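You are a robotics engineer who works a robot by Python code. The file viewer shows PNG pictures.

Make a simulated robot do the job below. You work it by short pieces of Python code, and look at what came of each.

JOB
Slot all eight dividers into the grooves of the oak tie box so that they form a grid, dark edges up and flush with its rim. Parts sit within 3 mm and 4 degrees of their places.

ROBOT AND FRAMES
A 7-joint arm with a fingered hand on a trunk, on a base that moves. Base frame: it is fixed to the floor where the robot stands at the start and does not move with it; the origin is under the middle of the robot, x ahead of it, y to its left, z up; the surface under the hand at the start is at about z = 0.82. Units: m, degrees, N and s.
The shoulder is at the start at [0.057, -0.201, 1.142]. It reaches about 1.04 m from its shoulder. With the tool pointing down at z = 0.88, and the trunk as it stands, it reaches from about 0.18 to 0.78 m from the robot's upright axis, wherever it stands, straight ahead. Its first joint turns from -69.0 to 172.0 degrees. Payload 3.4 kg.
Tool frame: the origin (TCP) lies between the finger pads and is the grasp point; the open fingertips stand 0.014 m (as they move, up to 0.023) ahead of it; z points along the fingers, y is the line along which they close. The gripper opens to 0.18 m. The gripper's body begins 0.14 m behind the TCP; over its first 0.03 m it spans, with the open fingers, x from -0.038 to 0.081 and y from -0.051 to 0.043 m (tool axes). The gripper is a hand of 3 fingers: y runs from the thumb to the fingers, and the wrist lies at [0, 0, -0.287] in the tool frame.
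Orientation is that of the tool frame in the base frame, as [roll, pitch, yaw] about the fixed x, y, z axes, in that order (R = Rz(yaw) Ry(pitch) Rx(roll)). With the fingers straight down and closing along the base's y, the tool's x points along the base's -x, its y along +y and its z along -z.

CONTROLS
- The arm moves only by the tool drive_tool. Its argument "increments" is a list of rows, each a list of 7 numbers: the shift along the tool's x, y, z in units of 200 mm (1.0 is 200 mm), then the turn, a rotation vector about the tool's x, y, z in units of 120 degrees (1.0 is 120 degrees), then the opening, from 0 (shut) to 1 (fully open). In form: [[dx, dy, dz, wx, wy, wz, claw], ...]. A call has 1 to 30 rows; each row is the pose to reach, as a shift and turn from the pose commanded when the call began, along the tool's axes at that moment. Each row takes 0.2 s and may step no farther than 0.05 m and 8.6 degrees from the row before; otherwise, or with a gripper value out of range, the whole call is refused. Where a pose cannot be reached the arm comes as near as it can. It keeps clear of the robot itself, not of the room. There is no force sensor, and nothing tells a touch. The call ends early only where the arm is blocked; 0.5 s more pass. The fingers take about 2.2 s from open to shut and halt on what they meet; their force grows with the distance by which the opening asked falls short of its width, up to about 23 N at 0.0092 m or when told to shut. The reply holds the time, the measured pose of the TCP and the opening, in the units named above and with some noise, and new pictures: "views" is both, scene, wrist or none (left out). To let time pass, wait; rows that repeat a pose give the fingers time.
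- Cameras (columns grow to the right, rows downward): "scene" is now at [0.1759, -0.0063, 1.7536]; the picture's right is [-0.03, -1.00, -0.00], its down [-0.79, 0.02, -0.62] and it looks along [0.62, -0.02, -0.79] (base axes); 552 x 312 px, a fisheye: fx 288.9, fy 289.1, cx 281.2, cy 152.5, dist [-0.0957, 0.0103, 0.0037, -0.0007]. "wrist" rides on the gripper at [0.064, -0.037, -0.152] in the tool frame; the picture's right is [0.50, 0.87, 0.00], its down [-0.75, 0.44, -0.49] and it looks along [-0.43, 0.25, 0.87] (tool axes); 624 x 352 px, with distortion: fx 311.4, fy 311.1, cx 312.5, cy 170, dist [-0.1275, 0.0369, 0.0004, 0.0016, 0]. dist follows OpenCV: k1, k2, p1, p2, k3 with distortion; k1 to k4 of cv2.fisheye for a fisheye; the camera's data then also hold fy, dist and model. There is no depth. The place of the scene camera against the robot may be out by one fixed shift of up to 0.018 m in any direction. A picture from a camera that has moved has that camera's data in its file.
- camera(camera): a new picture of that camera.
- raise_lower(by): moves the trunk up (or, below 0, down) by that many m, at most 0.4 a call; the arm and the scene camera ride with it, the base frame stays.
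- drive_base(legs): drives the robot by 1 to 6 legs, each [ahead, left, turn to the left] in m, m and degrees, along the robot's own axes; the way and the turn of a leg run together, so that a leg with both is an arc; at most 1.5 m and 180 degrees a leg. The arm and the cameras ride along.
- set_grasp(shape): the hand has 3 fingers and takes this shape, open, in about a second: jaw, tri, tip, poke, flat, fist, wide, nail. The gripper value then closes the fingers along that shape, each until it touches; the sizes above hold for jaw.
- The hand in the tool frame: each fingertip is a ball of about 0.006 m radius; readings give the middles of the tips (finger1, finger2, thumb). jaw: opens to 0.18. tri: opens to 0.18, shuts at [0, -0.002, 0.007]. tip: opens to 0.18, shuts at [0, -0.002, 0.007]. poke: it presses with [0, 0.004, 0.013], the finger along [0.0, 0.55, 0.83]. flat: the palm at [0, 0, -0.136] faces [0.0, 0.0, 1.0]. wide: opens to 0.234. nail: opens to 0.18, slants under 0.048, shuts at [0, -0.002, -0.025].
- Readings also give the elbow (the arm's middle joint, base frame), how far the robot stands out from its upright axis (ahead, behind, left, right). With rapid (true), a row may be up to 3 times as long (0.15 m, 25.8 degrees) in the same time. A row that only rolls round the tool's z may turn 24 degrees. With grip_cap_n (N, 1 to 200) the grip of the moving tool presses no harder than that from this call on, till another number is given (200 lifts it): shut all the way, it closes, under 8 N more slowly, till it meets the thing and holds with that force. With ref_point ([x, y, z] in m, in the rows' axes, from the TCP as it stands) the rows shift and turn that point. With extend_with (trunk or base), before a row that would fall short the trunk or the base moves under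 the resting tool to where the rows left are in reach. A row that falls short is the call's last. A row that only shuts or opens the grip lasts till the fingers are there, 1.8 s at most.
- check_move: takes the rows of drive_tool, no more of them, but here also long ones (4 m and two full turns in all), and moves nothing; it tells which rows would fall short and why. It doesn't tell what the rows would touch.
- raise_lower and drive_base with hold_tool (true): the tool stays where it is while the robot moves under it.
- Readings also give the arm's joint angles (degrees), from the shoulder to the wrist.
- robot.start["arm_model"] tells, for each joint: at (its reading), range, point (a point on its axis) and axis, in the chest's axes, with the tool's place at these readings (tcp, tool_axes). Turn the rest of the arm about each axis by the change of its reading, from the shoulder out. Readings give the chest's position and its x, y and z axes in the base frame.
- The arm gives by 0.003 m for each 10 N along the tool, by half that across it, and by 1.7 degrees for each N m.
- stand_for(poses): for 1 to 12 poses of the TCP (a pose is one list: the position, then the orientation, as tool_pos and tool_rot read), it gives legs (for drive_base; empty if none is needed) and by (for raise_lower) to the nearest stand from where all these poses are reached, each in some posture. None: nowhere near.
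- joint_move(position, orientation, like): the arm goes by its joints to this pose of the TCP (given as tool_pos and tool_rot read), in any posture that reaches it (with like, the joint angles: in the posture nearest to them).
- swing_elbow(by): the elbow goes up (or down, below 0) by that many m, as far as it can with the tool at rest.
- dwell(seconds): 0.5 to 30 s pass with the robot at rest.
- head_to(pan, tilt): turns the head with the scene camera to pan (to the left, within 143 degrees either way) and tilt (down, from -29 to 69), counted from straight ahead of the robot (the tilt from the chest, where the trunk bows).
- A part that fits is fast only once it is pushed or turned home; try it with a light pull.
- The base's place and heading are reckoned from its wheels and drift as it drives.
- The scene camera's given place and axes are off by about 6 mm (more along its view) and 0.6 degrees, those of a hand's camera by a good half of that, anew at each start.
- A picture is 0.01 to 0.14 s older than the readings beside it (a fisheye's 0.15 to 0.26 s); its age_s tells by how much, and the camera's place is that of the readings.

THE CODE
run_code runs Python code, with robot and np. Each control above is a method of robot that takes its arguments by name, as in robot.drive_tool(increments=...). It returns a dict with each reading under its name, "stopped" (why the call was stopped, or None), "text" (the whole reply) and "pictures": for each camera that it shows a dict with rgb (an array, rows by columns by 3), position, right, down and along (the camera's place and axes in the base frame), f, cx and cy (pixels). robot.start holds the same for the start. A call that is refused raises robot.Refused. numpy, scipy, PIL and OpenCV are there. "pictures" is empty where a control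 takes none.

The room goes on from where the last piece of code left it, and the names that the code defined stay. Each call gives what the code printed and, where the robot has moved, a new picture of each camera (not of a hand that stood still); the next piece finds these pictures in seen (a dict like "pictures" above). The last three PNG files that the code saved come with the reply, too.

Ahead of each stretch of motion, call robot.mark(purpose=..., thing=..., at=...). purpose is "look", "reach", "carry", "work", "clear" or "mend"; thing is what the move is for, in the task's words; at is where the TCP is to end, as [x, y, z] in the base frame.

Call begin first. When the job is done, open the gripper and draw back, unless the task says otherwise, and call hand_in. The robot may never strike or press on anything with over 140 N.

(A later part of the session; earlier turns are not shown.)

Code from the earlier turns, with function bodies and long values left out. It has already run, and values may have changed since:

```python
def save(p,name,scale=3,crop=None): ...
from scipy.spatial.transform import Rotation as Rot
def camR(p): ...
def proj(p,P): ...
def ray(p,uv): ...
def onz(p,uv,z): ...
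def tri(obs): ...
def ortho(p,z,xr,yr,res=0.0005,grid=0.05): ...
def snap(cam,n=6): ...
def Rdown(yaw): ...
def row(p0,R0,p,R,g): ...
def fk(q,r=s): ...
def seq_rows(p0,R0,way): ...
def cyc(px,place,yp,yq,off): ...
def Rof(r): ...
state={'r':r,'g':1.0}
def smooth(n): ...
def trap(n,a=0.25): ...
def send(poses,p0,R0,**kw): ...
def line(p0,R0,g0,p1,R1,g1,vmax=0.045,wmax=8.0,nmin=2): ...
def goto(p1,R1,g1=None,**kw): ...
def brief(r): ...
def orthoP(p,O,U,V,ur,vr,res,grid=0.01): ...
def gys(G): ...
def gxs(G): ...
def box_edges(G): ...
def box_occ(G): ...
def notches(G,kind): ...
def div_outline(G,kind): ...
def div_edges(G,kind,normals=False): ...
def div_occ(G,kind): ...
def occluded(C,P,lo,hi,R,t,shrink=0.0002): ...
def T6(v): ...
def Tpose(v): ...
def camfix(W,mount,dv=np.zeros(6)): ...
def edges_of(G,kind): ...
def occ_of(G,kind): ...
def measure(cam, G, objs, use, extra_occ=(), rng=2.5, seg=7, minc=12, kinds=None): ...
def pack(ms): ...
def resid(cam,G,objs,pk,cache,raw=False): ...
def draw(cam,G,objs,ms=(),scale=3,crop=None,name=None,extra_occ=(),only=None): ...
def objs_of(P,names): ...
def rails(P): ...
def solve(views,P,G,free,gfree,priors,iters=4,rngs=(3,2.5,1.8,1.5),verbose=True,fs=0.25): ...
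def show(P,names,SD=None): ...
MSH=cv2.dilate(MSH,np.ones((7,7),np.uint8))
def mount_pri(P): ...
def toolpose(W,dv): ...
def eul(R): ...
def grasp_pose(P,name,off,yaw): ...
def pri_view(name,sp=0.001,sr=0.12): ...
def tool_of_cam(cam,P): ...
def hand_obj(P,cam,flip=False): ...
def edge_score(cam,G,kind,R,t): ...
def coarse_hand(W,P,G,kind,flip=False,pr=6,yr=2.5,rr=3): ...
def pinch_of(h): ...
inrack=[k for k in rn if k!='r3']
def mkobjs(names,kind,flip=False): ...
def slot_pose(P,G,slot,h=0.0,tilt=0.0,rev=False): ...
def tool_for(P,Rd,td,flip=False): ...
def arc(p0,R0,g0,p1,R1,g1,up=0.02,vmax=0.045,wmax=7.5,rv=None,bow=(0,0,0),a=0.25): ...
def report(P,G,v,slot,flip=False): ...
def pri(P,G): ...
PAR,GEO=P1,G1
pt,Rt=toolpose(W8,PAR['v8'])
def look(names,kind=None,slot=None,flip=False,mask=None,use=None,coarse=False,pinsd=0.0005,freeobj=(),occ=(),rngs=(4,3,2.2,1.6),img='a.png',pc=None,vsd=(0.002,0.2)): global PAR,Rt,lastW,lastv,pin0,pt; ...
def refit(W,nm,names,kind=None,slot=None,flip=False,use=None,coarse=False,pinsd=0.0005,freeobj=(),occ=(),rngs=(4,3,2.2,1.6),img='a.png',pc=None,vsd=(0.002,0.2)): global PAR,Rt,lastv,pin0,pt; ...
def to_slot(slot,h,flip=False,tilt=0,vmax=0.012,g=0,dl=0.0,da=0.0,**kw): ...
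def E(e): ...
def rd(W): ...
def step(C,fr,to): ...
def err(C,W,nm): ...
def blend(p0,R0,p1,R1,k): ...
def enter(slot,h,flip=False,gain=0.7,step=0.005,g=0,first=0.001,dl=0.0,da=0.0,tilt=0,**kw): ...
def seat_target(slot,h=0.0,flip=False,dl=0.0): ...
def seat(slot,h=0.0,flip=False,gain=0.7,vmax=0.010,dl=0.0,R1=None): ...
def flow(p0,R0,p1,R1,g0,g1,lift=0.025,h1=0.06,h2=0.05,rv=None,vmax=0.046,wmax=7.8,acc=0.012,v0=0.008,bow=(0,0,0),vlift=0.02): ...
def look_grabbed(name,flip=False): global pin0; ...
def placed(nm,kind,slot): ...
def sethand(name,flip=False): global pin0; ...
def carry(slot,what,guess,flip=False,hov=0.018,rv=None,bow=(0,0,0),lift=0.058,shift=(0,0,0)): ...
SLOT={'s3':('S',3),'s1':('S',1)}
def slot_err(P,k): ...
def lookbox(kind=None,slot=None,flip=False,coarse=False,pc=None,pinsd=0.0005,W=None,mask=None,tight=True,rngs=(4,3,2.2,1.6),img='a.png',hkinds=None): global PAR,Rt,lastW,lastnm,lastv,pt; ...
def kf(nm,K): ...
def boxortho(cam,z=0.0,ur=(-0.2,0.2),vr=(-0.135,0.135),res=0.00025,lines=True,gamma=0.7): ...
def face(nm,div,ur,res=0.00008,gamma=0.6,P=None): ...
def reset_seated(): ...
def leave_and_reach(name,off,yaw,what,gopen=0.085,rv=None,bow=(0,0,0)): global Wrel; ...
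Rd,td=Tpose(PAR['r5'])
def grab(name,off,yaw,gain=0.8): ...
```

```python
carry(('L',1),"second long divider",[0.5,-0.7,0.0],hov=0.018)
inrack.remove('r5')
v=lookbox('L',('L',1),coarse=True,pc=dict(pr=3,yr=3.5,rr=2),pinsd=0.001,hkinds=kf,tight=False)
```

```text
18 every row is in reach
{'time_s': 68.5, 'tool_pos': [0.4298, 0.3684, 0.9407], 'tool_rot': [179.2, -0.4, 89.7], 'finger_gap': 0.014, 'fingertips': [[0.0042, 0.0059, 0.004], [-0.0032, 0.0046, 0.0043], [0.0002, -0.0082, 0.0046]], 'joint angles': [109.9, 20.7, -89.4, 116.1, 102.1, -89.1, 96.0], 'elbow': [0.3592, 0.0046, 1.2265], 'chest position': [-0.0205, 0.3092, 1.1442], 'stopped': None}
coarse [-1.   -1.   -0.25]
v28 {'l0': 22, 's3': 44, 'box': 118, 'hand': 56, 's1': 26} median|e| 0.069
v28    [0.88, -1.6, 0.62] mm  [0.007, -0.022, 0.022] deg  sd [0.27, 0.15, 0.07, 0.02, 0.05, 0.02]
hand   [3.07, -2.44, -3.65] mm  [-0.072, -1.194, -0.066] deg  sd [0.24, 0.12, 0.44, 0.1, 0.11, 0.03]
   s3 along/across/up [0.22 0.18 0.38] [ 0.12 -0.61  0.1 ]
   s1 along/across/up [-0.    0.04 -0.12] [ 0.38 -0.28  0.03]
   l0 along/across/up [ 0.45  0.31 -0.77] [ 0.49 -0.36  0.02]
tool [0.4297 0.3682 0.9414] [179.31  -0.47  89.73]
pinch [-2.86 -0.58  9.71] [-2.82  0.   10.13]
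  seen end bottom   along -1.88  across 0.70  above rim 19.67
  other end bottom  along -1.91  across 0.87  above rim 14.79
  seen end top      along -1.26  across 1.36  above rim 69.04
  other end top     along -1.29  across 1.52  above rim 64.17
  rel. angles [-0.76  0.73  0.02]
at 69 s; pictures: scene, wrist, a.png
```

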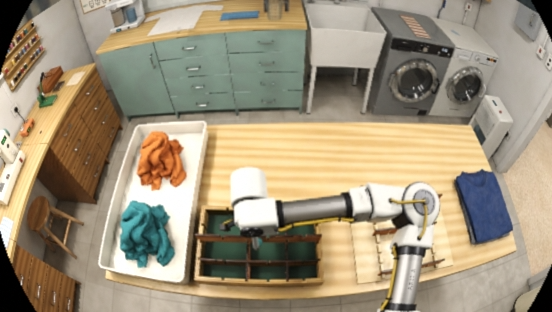

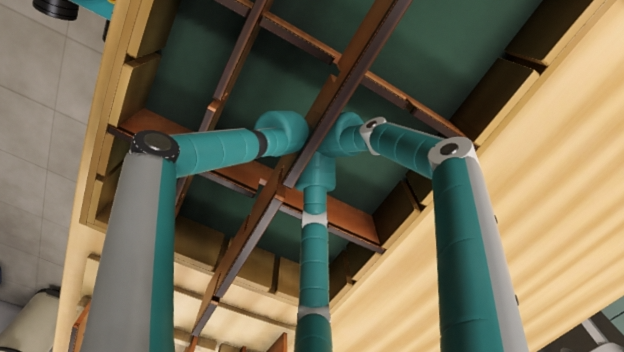

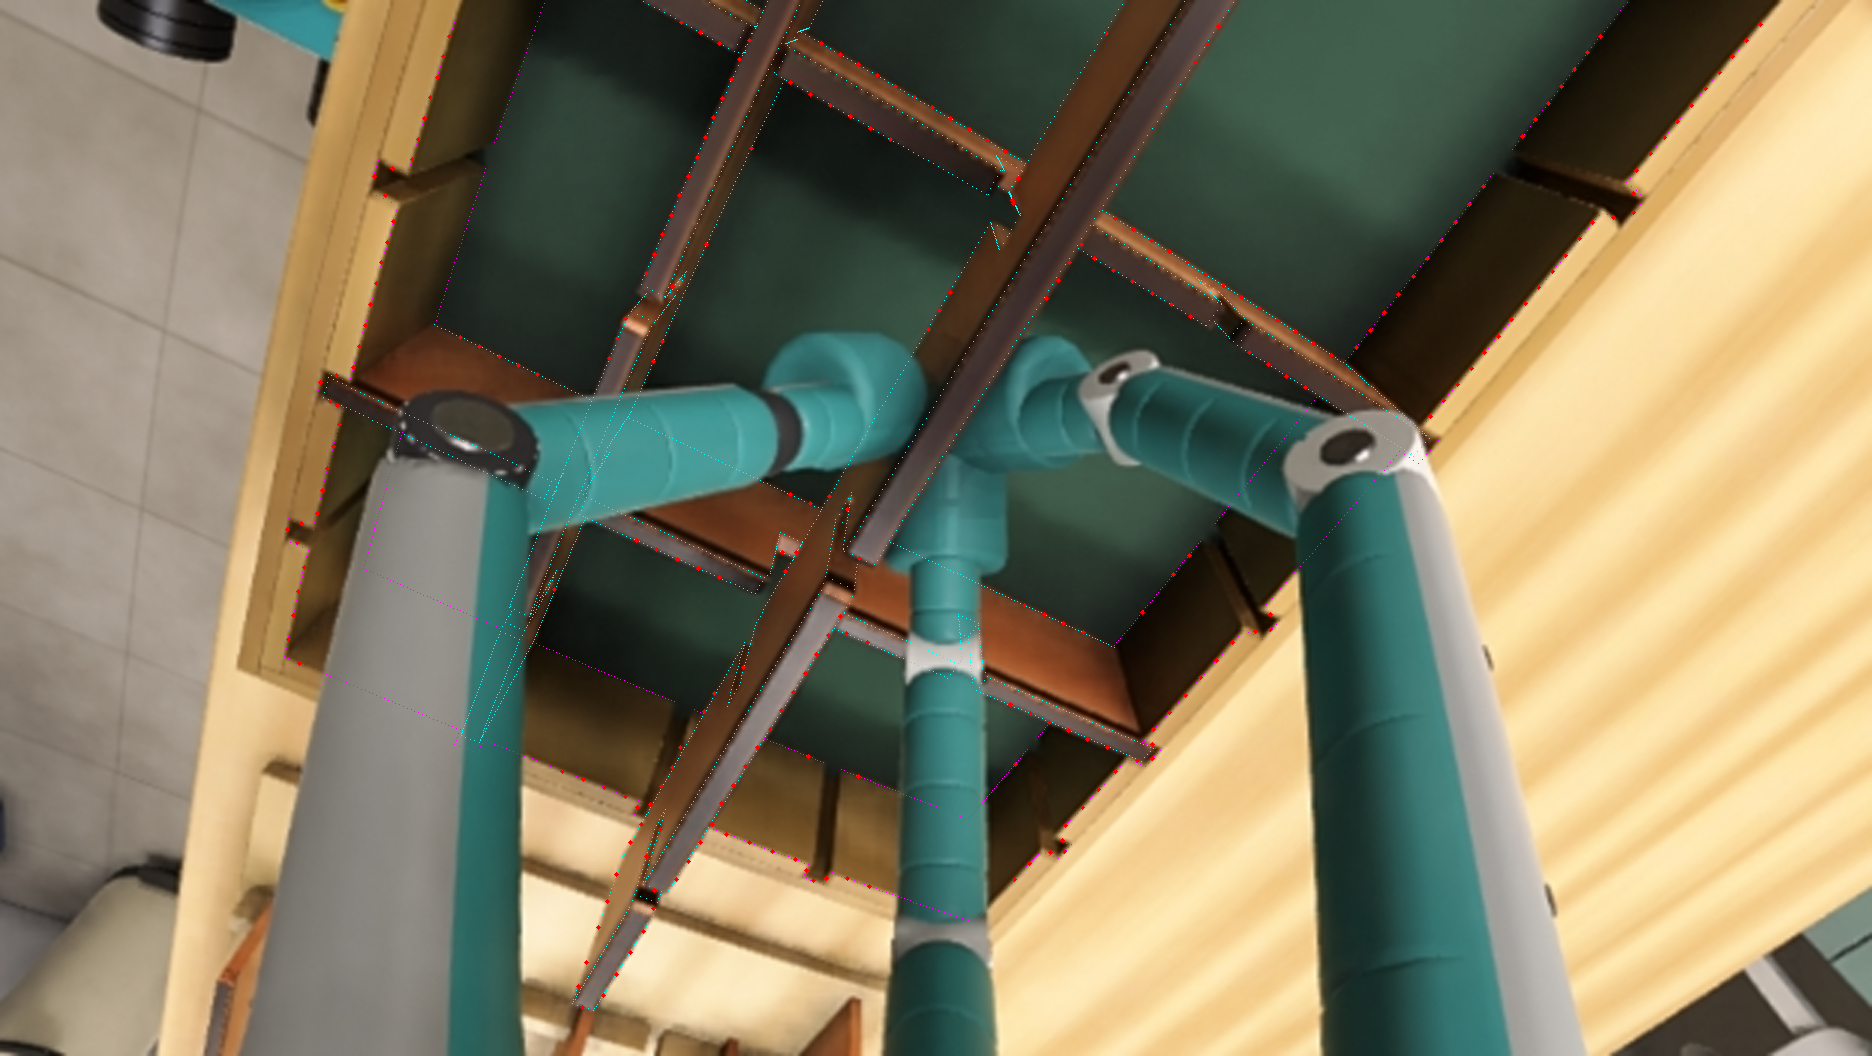

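```python
pin0=pinch_of(PAR['hand'])
def approach(slot,flip=False,h=0.004,gain=0.8):
    Rd,td=slot_pose(PAR,GEO,slot,GEO['H']+h)
    p1,R1=tool_for(PAR,Rd,td,flip)
    pa,Ra=blend(pt,Rt,np.r_[p1[:2],pt[2]],R1,gain);dz=p1[2]-pt[2]
    pm,Rm=blend(pt,Rt,pa,Ra,0.7)
    r=send([(pm+[0,0,0.2*dz],Rm,0),(pa+[0,0,0.6*dz],Ra,0),(pa+[0,0,dz],Ra,0)],pt,Rt);brief(r)
approach(('L',1),gain=0.9)
v=lookbox('L',('L',1),hkinds=kf,rngs=(3,2.2,1.8,1.6))
```

```text
{'time_s': 69.5, 'tool_pos': [0.4307, 0.3702, 0.9279], 'tool_rot': [179.8, -1.3, 89.7], 'finger_gap': 0.014, 'fingertips': [[0.0042, 0.0059, 0.004], [-0.0032, 0.0046, 0.0043], [0.0002, -0.0082, 0.0046]], 'joint angles': [108.5, 20.9, -90.0, 115.8, 100.9, -88.1, 95.4], 'elbow': [0.3618, 0.0073, 1.2166], 'chest position': [-0.0204, 0.3092, 1.1442], 'stopped': None}
v29 {'l0': 18, 's3': 48, 'box': 131, 'hand': 49, 's1': 31} median|e| 0.074
v29    [1.07, -0.59, 0.22] mm  [-0.013, -0.059, 0.015] deg  sd [0.24, 0.14, 0.06, 0.02, 0.05, 0.02]
hand   [3.16, -2.5, -3.63] mm  [-0.123, -1.267, -0.04] deg  sd [0.17, 0.09, 0.29, 0.12, 0.08, 0.03]
   s3 along/across/up [-0.09  0.22  0.02] [ 0.11 -0.    0.11]
   s1 along/across/up [ 0.   -0.06 -0.01] [ 0.4  -0.01  0.11]
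   l0 along/across/up [ 0.67  0.19 -0.01] [ 0.48 -0.   -0.01]
tool [0.4322 0.3699 0.9288] [179.82  -1.18  89.7 ]
pinch [-2.95 -0.53  9.7 ] [-2.86 -0.58  9.71]
  seen end bottom   along 0.39  across -1.14  above rim 4.98
  other end bottom  along 0.38  across -1.28  above rim 4.36
  seen end top      along 0.46  across -0.88  above rim 54.36
  other end top     along 0.46  across -1.02  above rim 53.74
  rel. angles [-0.3   0.09 -0.02]
at 70 s; pictures: scene, wrist, a.png
```

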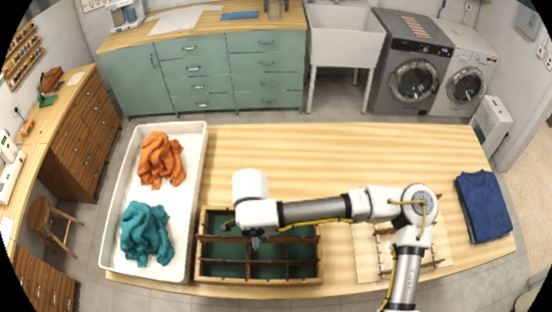

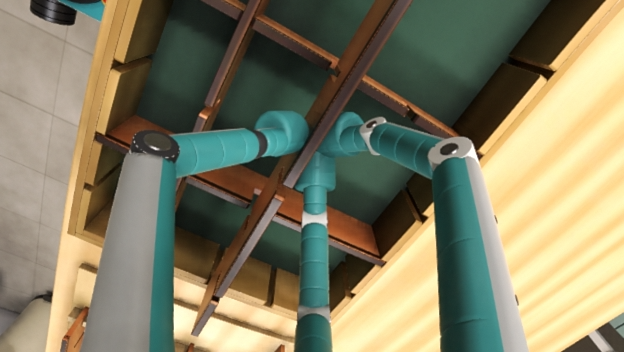

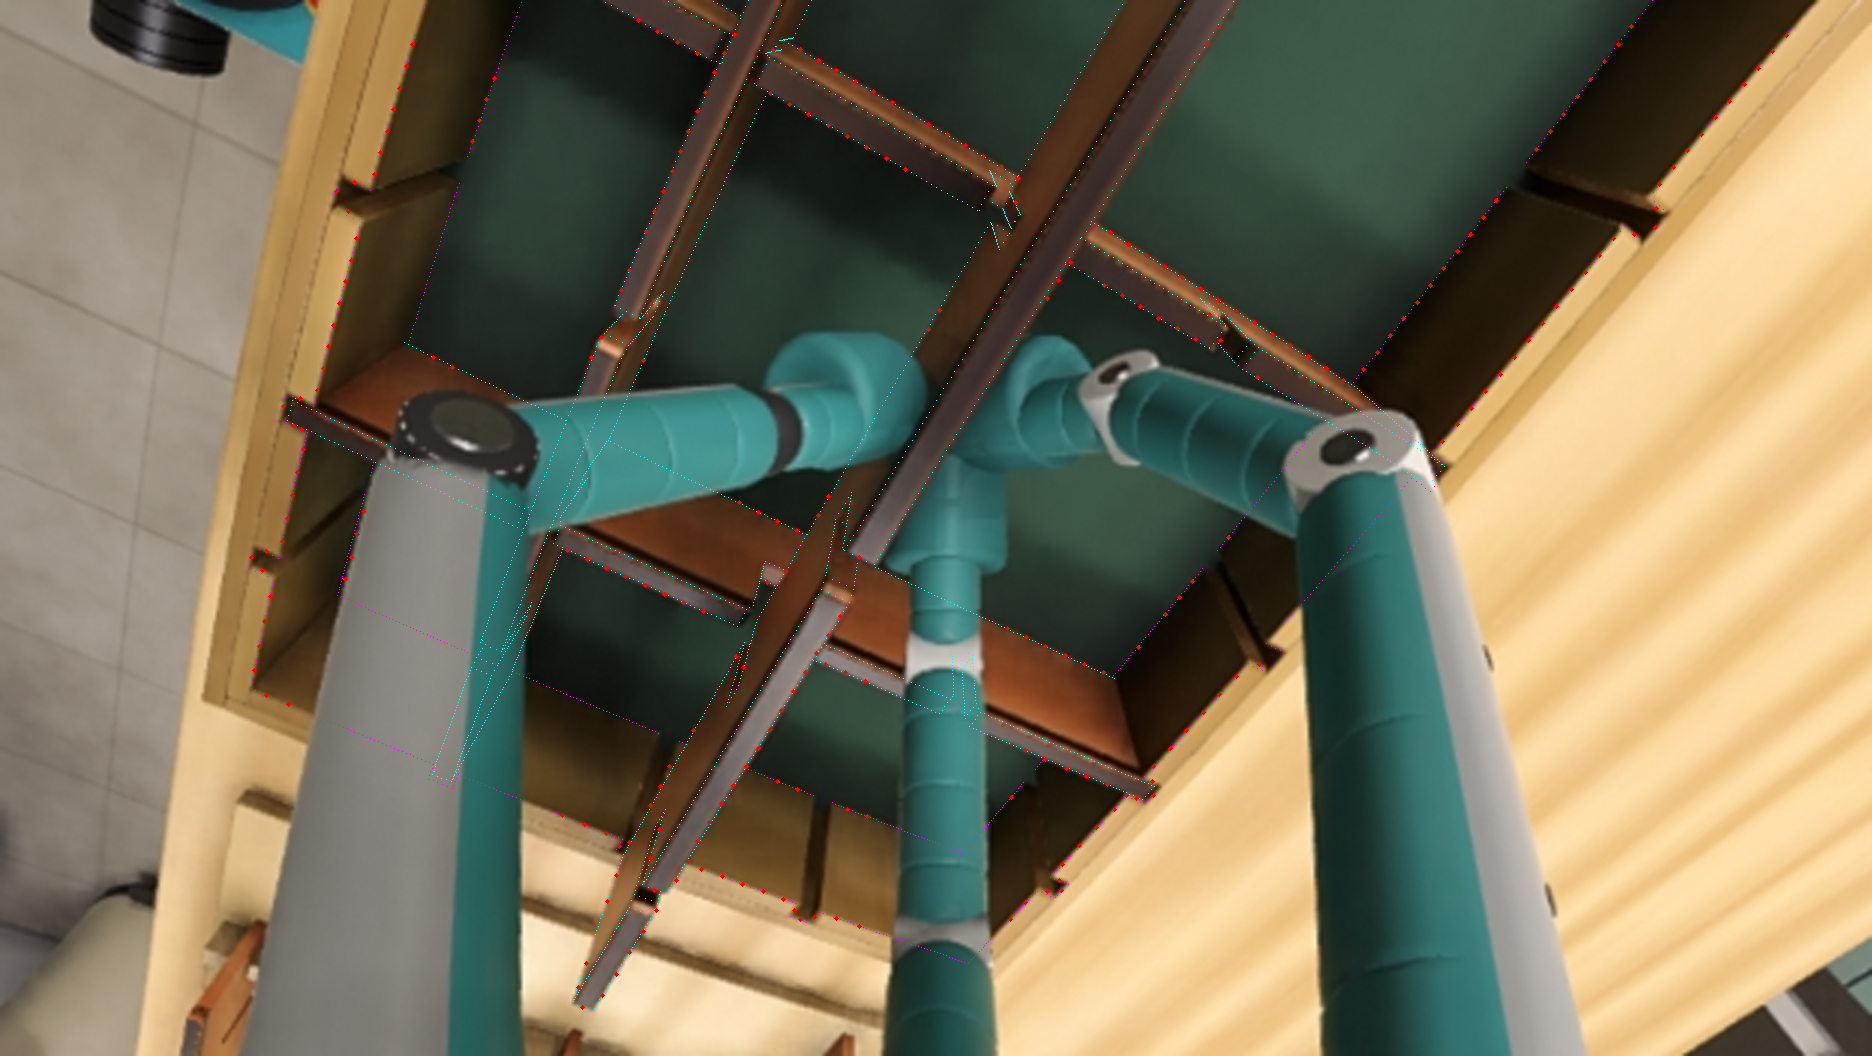

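```python
enter(('L',1),GEO['H']-0.018,step=0.006,gain=0.6,first=0.001)
v=lookbox('L',('L',1),hkinds=kf,coarse=True,pc=dict(pr=3,yr=0.5,rr=1),rngs=(3,2.2,1.8,1.6))
```

```text
{'time_s': 71.0, 'tool_pos': [0.4305, 0.3718, 0.9055], 'tool_rot': [179.9, -1.2, 89.7], 'finger_gap': 0.014, 'fingertips': [[0.0042, 0.0059, 0.004], [-0.0032, 0.0046, 0.0043], [0.0002, -0.0082, 0.0046]], 'joint angles': [106.6, 21.0, -91.6, 116.7, 98.4, -86.8, 96.0], 'elbow': [0.3647, 0.0045, 1.2044], 'chest position': [-0.0204, 0.3092, 1.1442], 'stopped': None}
coarse [0. 0. 0.]
v30 {'l0': 17, 's3': 50, 'box': 139, 'hand': 39, 's1': 30} median|e| 0.067
v30    [-0.08, -1.27, -0.18] mm  [0.061, -0.06, -0.001] deg  sd [0.19, 0.11, 0.05, 0.02, 0.04, 0.01]
hand   [3.14, -2.52, -3.62] mm  [-0.214, -1.254, -0.044] deg  sd [0.19, 0.09, 0.3, 0.18, 0.09, 0.04]
   s3 along/across/up [-0.04  0.22  0.02] [ 0.12 -0.    0.12]
   s1 along/across/up [ 0.    0.   -0.01] [ 0.35 -0.01  0.13]
   l0 along/across/up [-0.1   0.13  0.  ] [ 0.03 -0.    0.09]
tool [0.4312 0.3697 0.9059] [179.88  -1.14  89.71]
pinch [-2.93 -0.52  9.68] [-2.86 -0.58  9.71]
  seen end bottom   along 0.17  across -0.19  above rim -17.85
  other end bottom  along 0.17  across -0.26  above rim -18.63
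  seen end top      along 0.27  across 0.10  above rim 31.53
  other end top     along 0.27  across 0.03  above rim 30.75
  rel. angles [-0.33  0.12 -0.01]
at 71 s; pictures: scene, wrist, a.png
```

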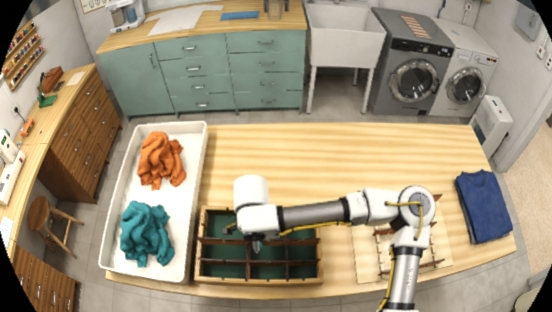

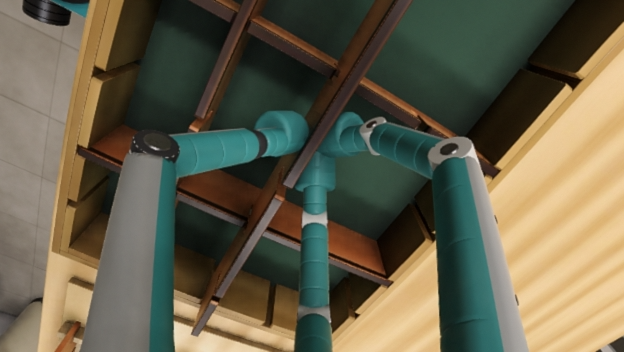

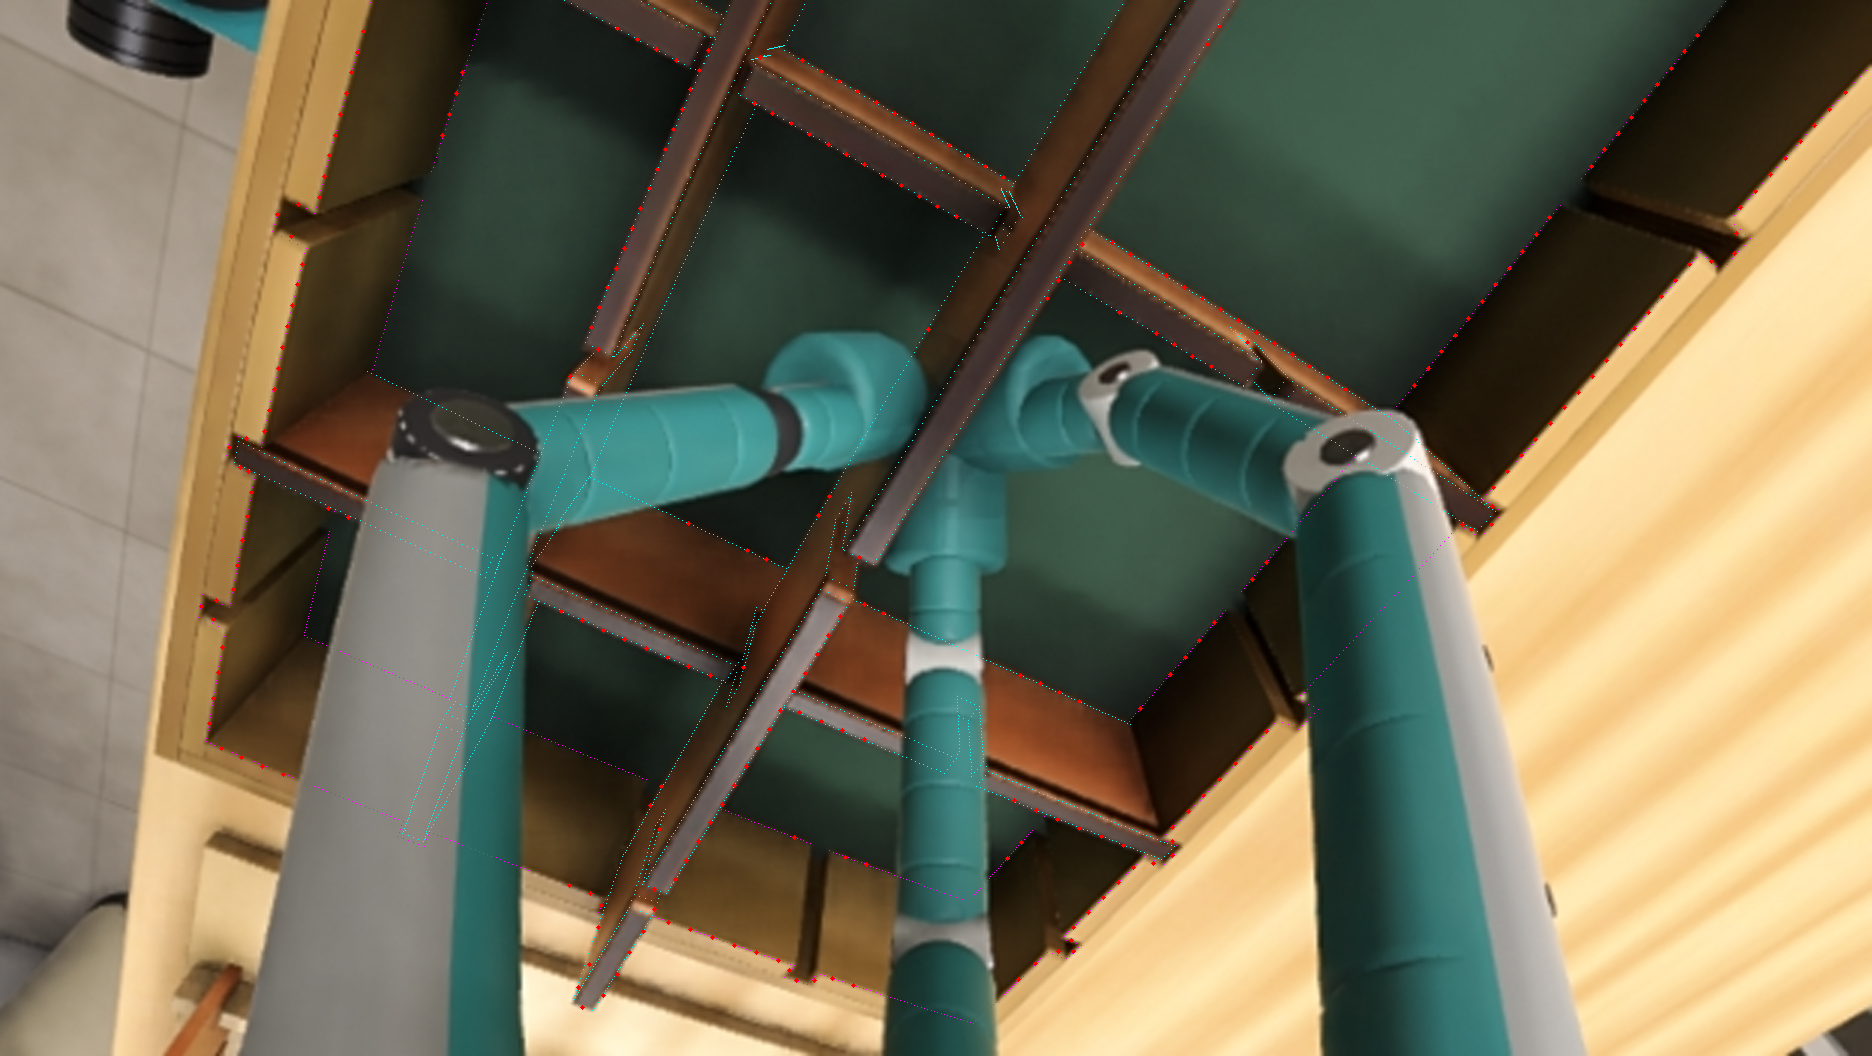

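```python
seat(('L',1),0.0,gain=0.6,vmax=0.007)
v=lookbox('L',('L',1),hkinds=kf,rngs=(3,2.2,1.8,1.6))
```

```text
move [  0.   -0.2 -31.1]
{'time_s': 72.5, 'tool_pos': [0.43, 0.3697, 0.8743], 'tool_rot': [179.9, -1.2, 89.7], 'finger_gap': 0.014, 'fingertips': [[0.0042, 0.0059, 0.004], [-0.0032, 0.0046, 0.0043], [0.0002, -0.0082, 0.0046]], 'joint angles': [103.9, 21.1, -93.7, 117.2, 94.7, -85.0, 96.3], 'elbow': [0.3653, 0.0021, 1.1884], 'chest position': [-0.0204, 0.3092, 1.1442], 'stopped': None}
v31 {'l0': 17, 's3': 30, 'box': 126, 'hand': 37, 's1': 36} median|e| 0.081
v31    [0.99, -2.72, 0.34] mm  [0.088, -0.057, -0.021] deg  sd [0.16, 0.09, 0.05, 0.01, 0.04, 0.01]
hand   [3.21, -2.22, -3.57] mm  [0.926, -1.575, 0.19] deg  sd [0.19, 0.1, 0.31, 2.36, 0.09, 0.04]
   s3 along/across/up [0.13 0.32 0.01] [ 0.53 -0.    0.04]
   s1 along/across/up [-0.    0.22  0.03] [ 0.25 -0.01  0.1 ]
   l0 along/across/up [-0.    0.16  0.01] [ 0.01 -0.    0.13]
tool [0.4313 0.369  0.8747] [179.83  -1.14  89.71]
pinch [-2.95 -0.62  9.67] [-2.86 -0.58  9.71]
  seen end bottom   along -0.77  across 1.05  above rim -47.97
  other end bottom  along -0.78  across -0.60  above rim -50.88
  seen end top      along -0.40  across 0.39  above rim 1.40
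  other end top     along -0.41  across -1.26  above rim -1.50
  rel. angles [ 0.76  0.43 -0.25]
at 72 s; pictures: scene, wrist, a.png
```

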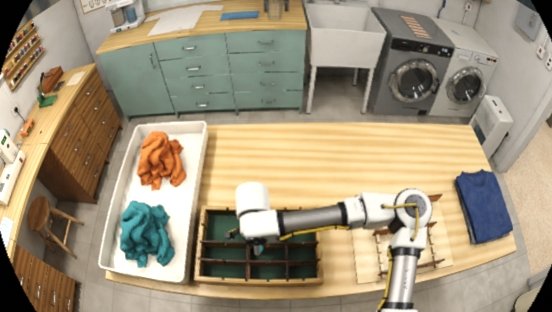

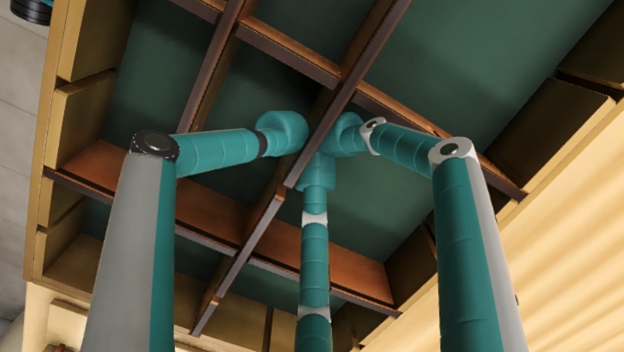

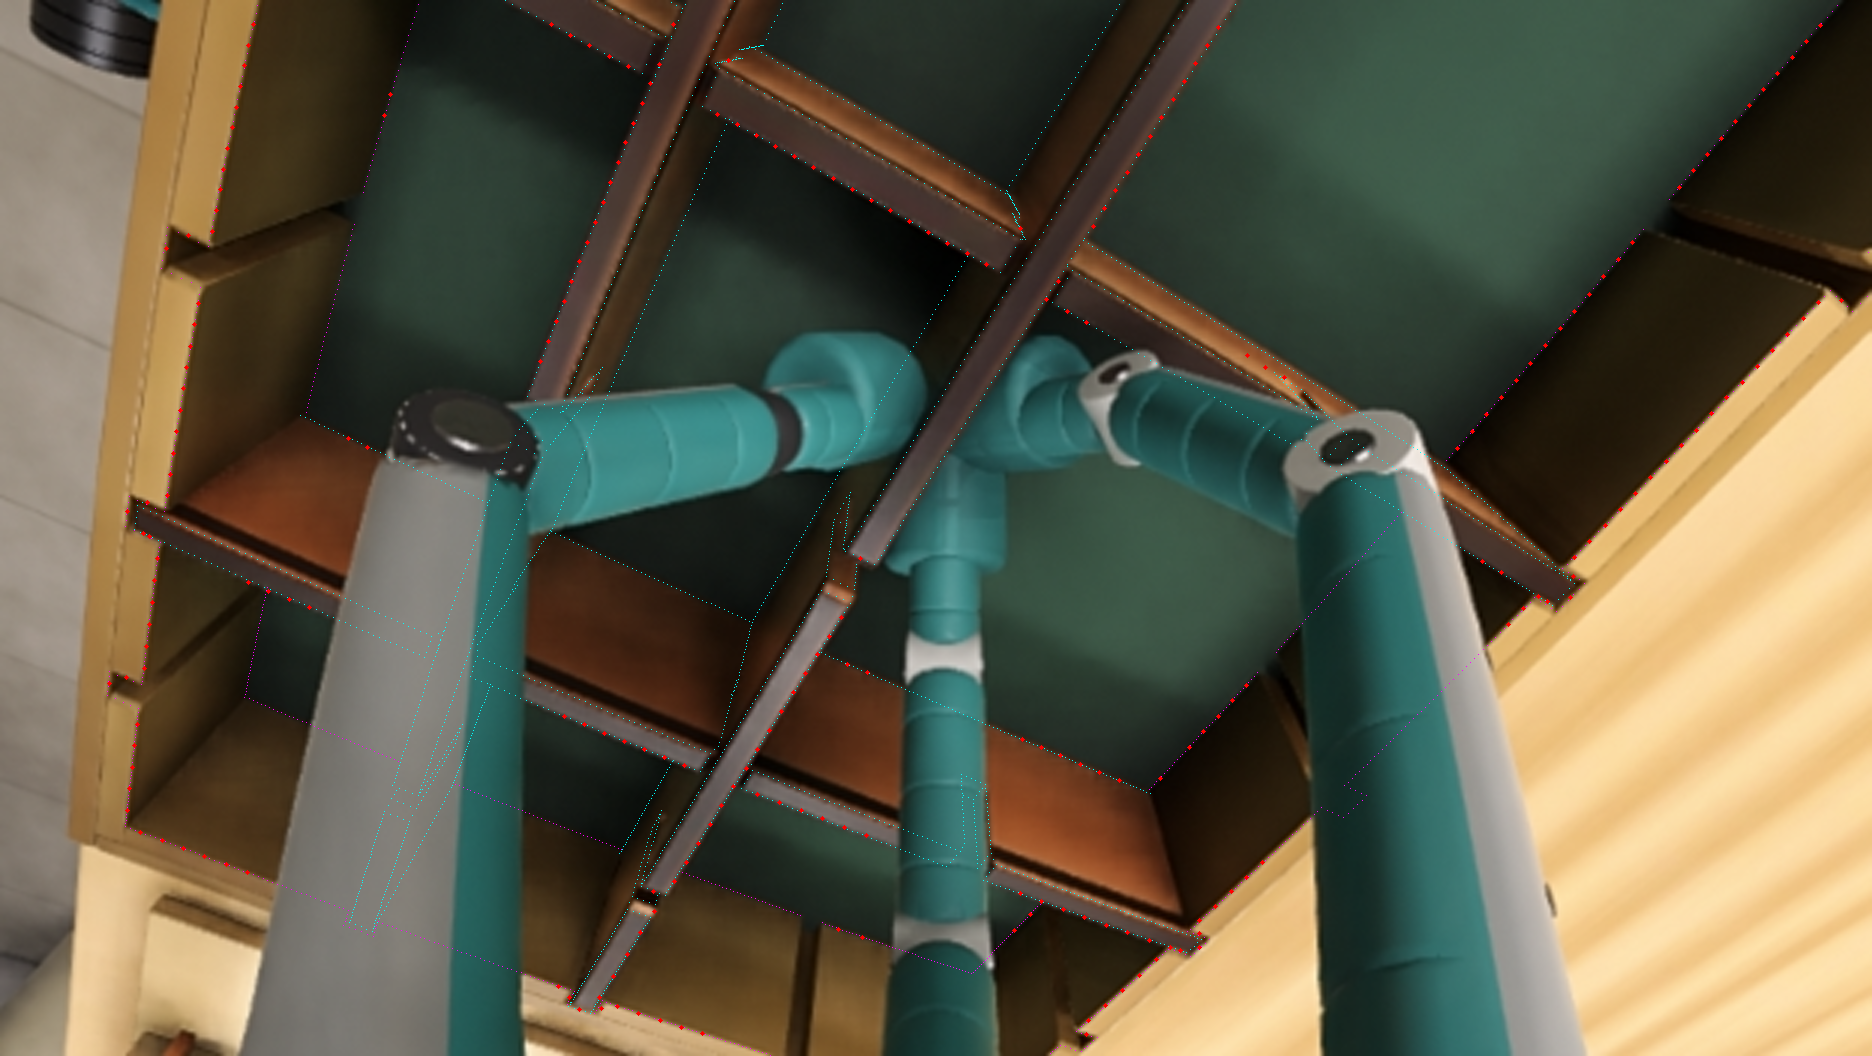

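```python
def leave_and_reach(name,off,yaw,what,gopen=0.10,rv=None,bow=(0,0,0),nrel=2):
    global Wrel
    robot.mark(purpose="clear",thing="divider just seated",at=[float(x) for x in pt+[0,0,0.03]])
    if nrel:
        r=robot.drive_tool(increments=[[0,0,0,0,0,0,gopen]]*nrel);state['r']=r;state['g']=gopen;print('released',r['finger_gap'],r['fingertips'])
        Wrel,_=snap('wrist',2);save(Wrel,'b.png',8,(220,50,440,230))
    pg,Rg=grasp_pose(PAR,name,off,yaw)
    robot.mark(purpose="reach",thing=what,at=[float(x) for x in pg])
    if isinstance(rv,str):
        sg=1 if rv=='cw' else -1
        rv=Rot.from_matrix(Rt.T@Rg).as_rotvec()
        if rv[2]*sg<0: rv=rv-2*np.pi*rv/np.linalg.norm(rv)
    path=flow(pt,Rt,pg+[0,0,0.035],Rg,gopen,0.14,rv=rv,bow=bow)
    c=robot.check_move(increments=[row(pt,Rt,*q) for q in path[:30]])['text'];print(len(path),c.split('\n')[0])
    assert 'every row' in c and len(path)<=30
    r=send(path,pt,Rt);brief(r)
placed('l1','L',('L',1));SLOT['l1']=('L',1)
leave_and_reach('r7',0.004,90.12,"third long divider")
v=look(inrack,mask=MSH,occ=rails(PAR))
Rd,td=Tpose(PAR['r7']); print(Rt.T@(td-pt), eul(Rt.T@Rd))
```

```text
released 0.0188 [[0.006, 0.006, 0.0043], [-0.0058, 0.0057, 0.0051], [0.0002, -0.0118, 0.0058]]
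16 every row is in reach
{'time_s': 77.9, 'tool_pos': [0.573, -0.1405, 0.9044], 'tool_rot': [-179.7, -0.3, 90.2], 'finger_gap': 0.0247, 'fingertips': [[0.0161, 0.0093, 0.0069], [-0.0167, 0.0097, 0.0067], [0.0001, -0.0191, 0.0073]], 'joint angles': [105.1, 61.4, -92.8, 88.2, 93.6, -94.2, 27.0], 'elbow': [0.2089, -0.2128, 1.1683], 'chest position': [-0.0198, 0.3053, 1.143], 'stopped': None}
v32 {'r4': 46, 'r6': 45, 'r7': 72} median|e| 0.099
v32    [0.59, -0.41, 0.33] mm  [-0.121, -0.078, -0.015] deg  sd [0.11, 0.25, 0.09, 0.04, 0.03, 0.01]
tool [ 0.572  -0.1414  0.9045] [-179.89   -0.27   90.2 ]
[-0.00515219 -0.0017905   0.02867989] [-179.71    0.27 -179.93]
at 78 s; pictures: scene, wrist, b.png, a.png
```

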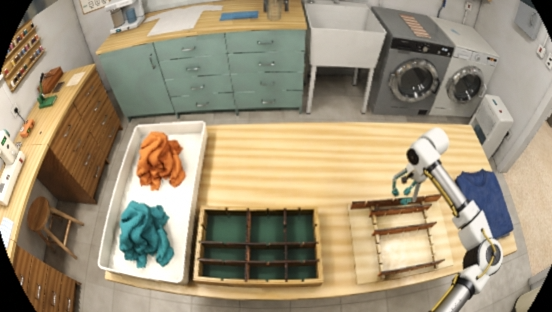

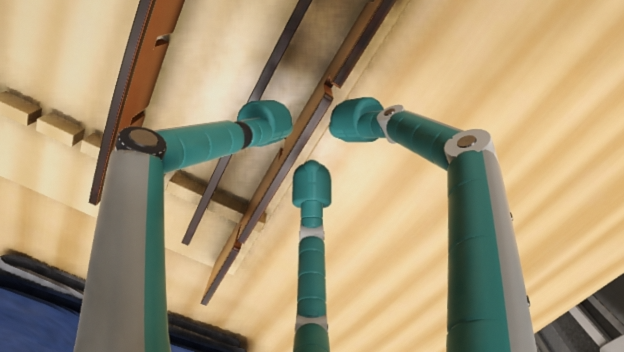

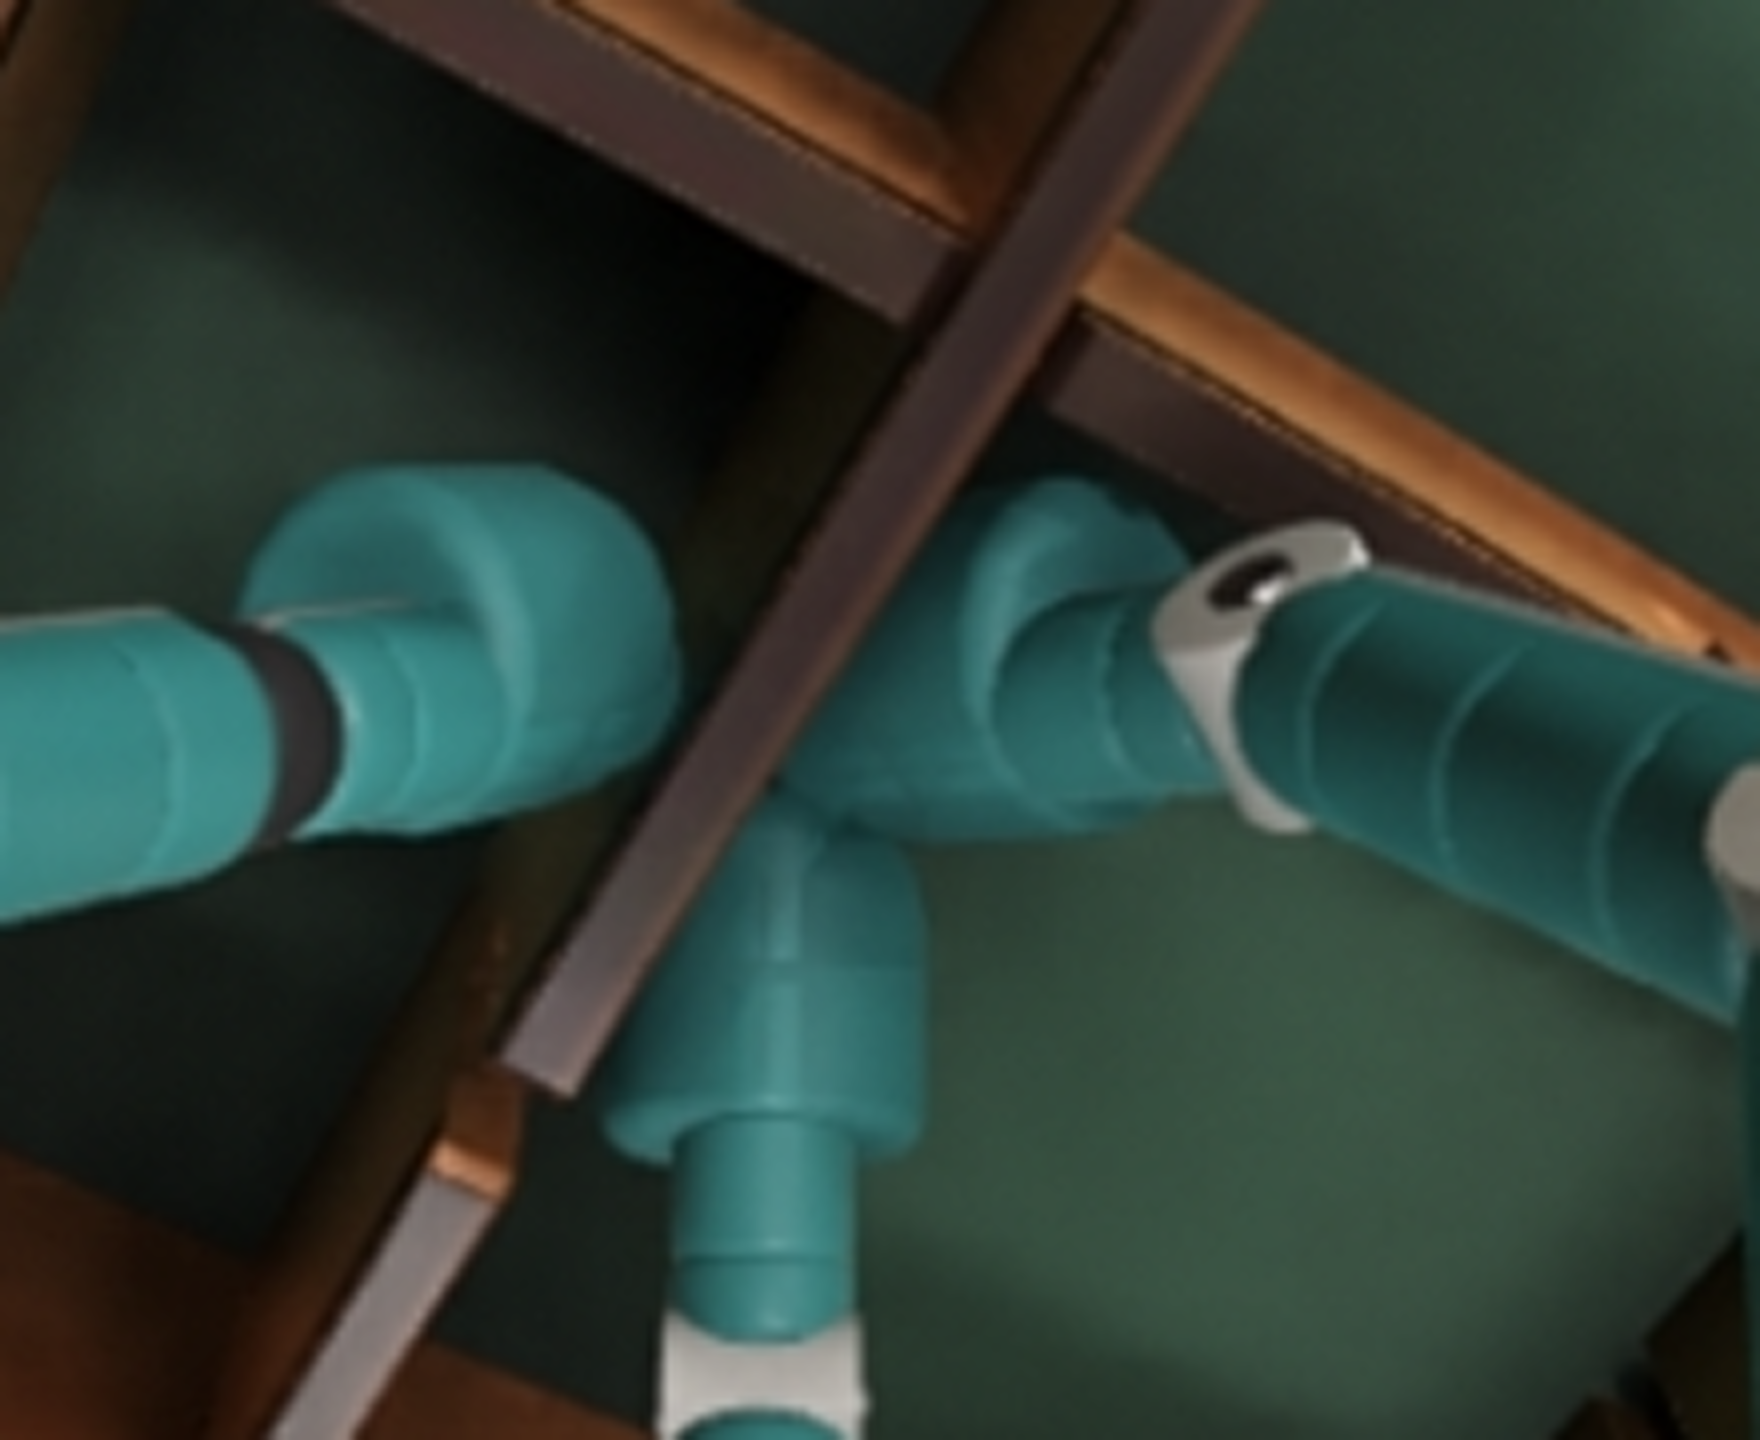

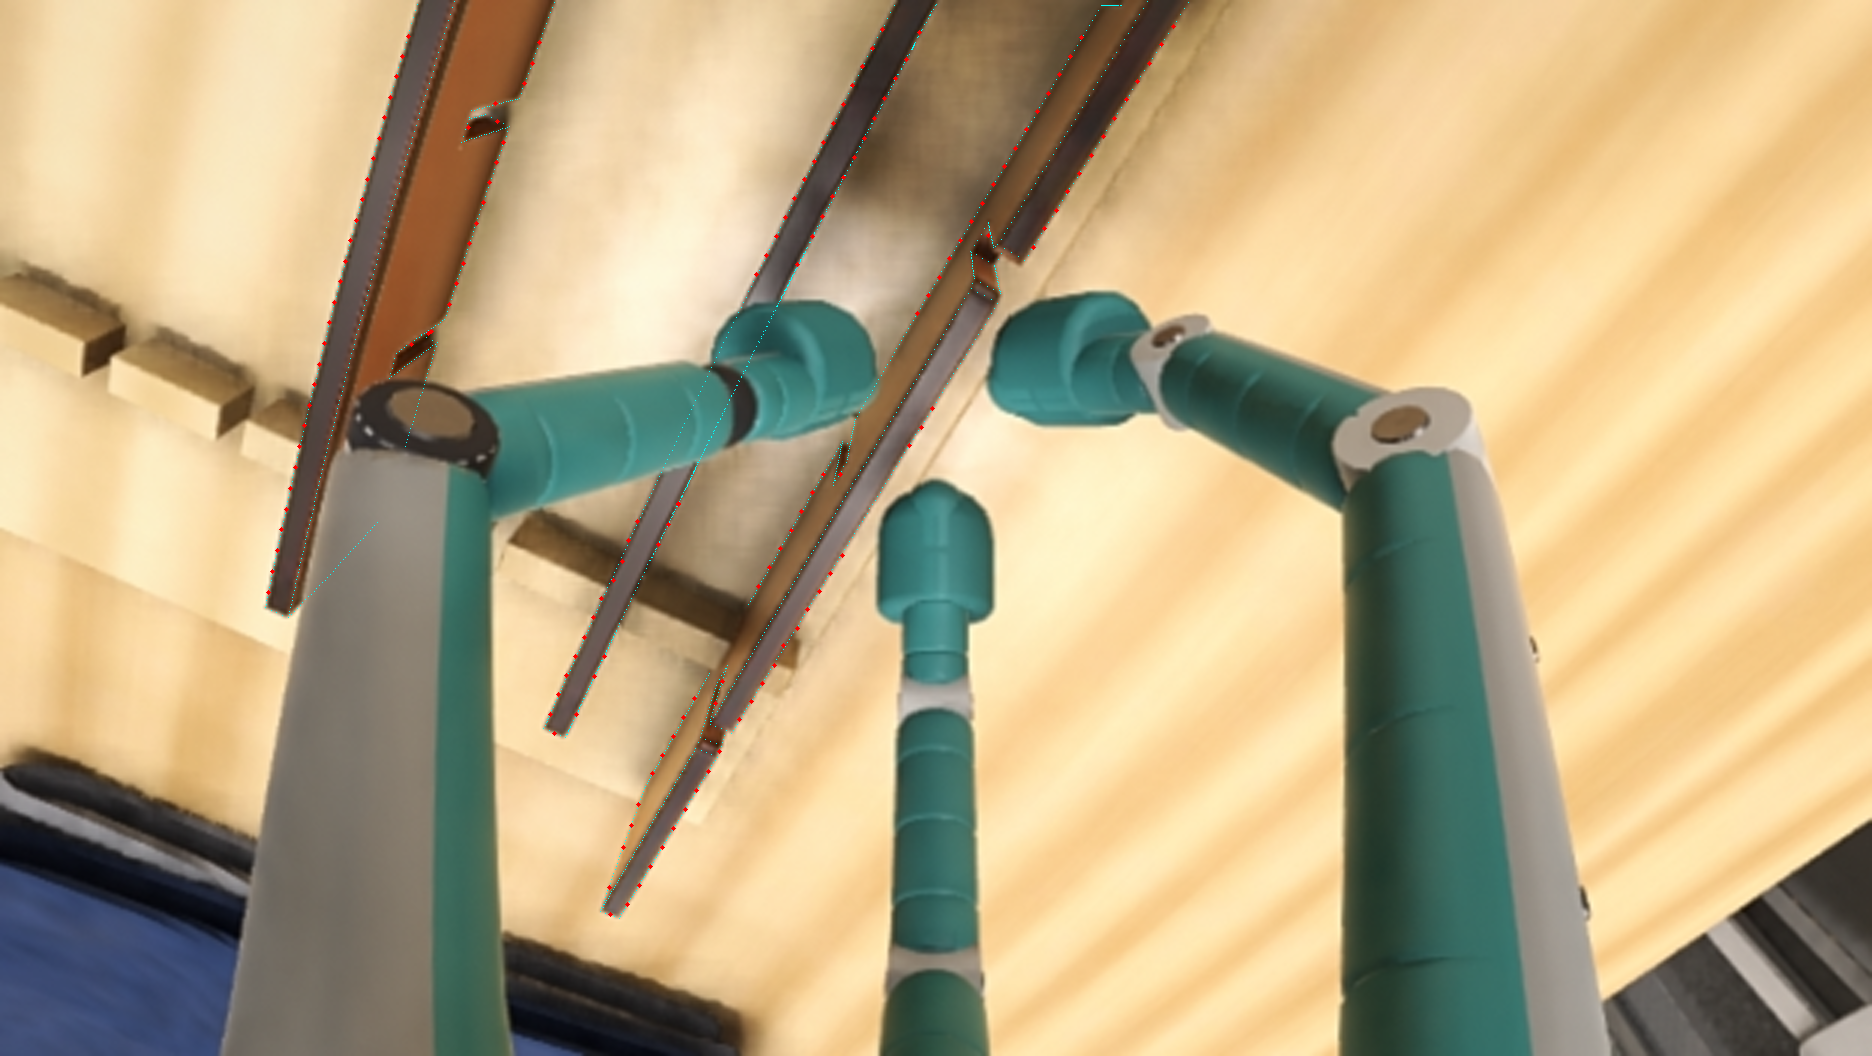

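```python
grab('r7',0.004,90.12)
look_grabbed('r7',flip=True)
```

```text
{'time_s': 80.4, 'tool_pos': [0.5737, -0.1425, 0.8725], 'tool_rot': [-179.8, 0.0, 90.1], 'finger_gap': 0.0124, 'fingertips': [[0.0043, 0.0049, 0.0052], [-0.003, 0.0035, 0.0042], [-0.0001, -0.0091, 0.005]], 'joint angles': [103.9, 61.5, -95.6, 88.8, 92.8, -90.6, 27.3], 'elbow': [0.2073, -0.2123, 1.1622], 'chest position': [-0.0193, 0.3058, 1.142], 'stopped': None}
v33 {'r4': 64, 'r6': 50, 'r7': 77} median|e| 0.079
v33    [-1.06, 1.89, 0.58] mm  [-0.073, -0.045, 0.027] deg  sd [0.09, 0.23, 0.12, 0.05, 0.04, 0.02]
r7     [570.2, -147.39, 875.46] mm  [-0.191, -0.064, -89.851] deg  sd [0.17, 0.41, 0.69, 0.09, 0.18, 0.04]
tool [ 0.5729 -0.1414  0.8731] [-179.77    0.22   90.24]
hand   [-5.98, -2.76, -2.66] mm  [-0.037, 0.156, 0.09] deg
at 80 s; pictures: scene, wrist, a.png
```

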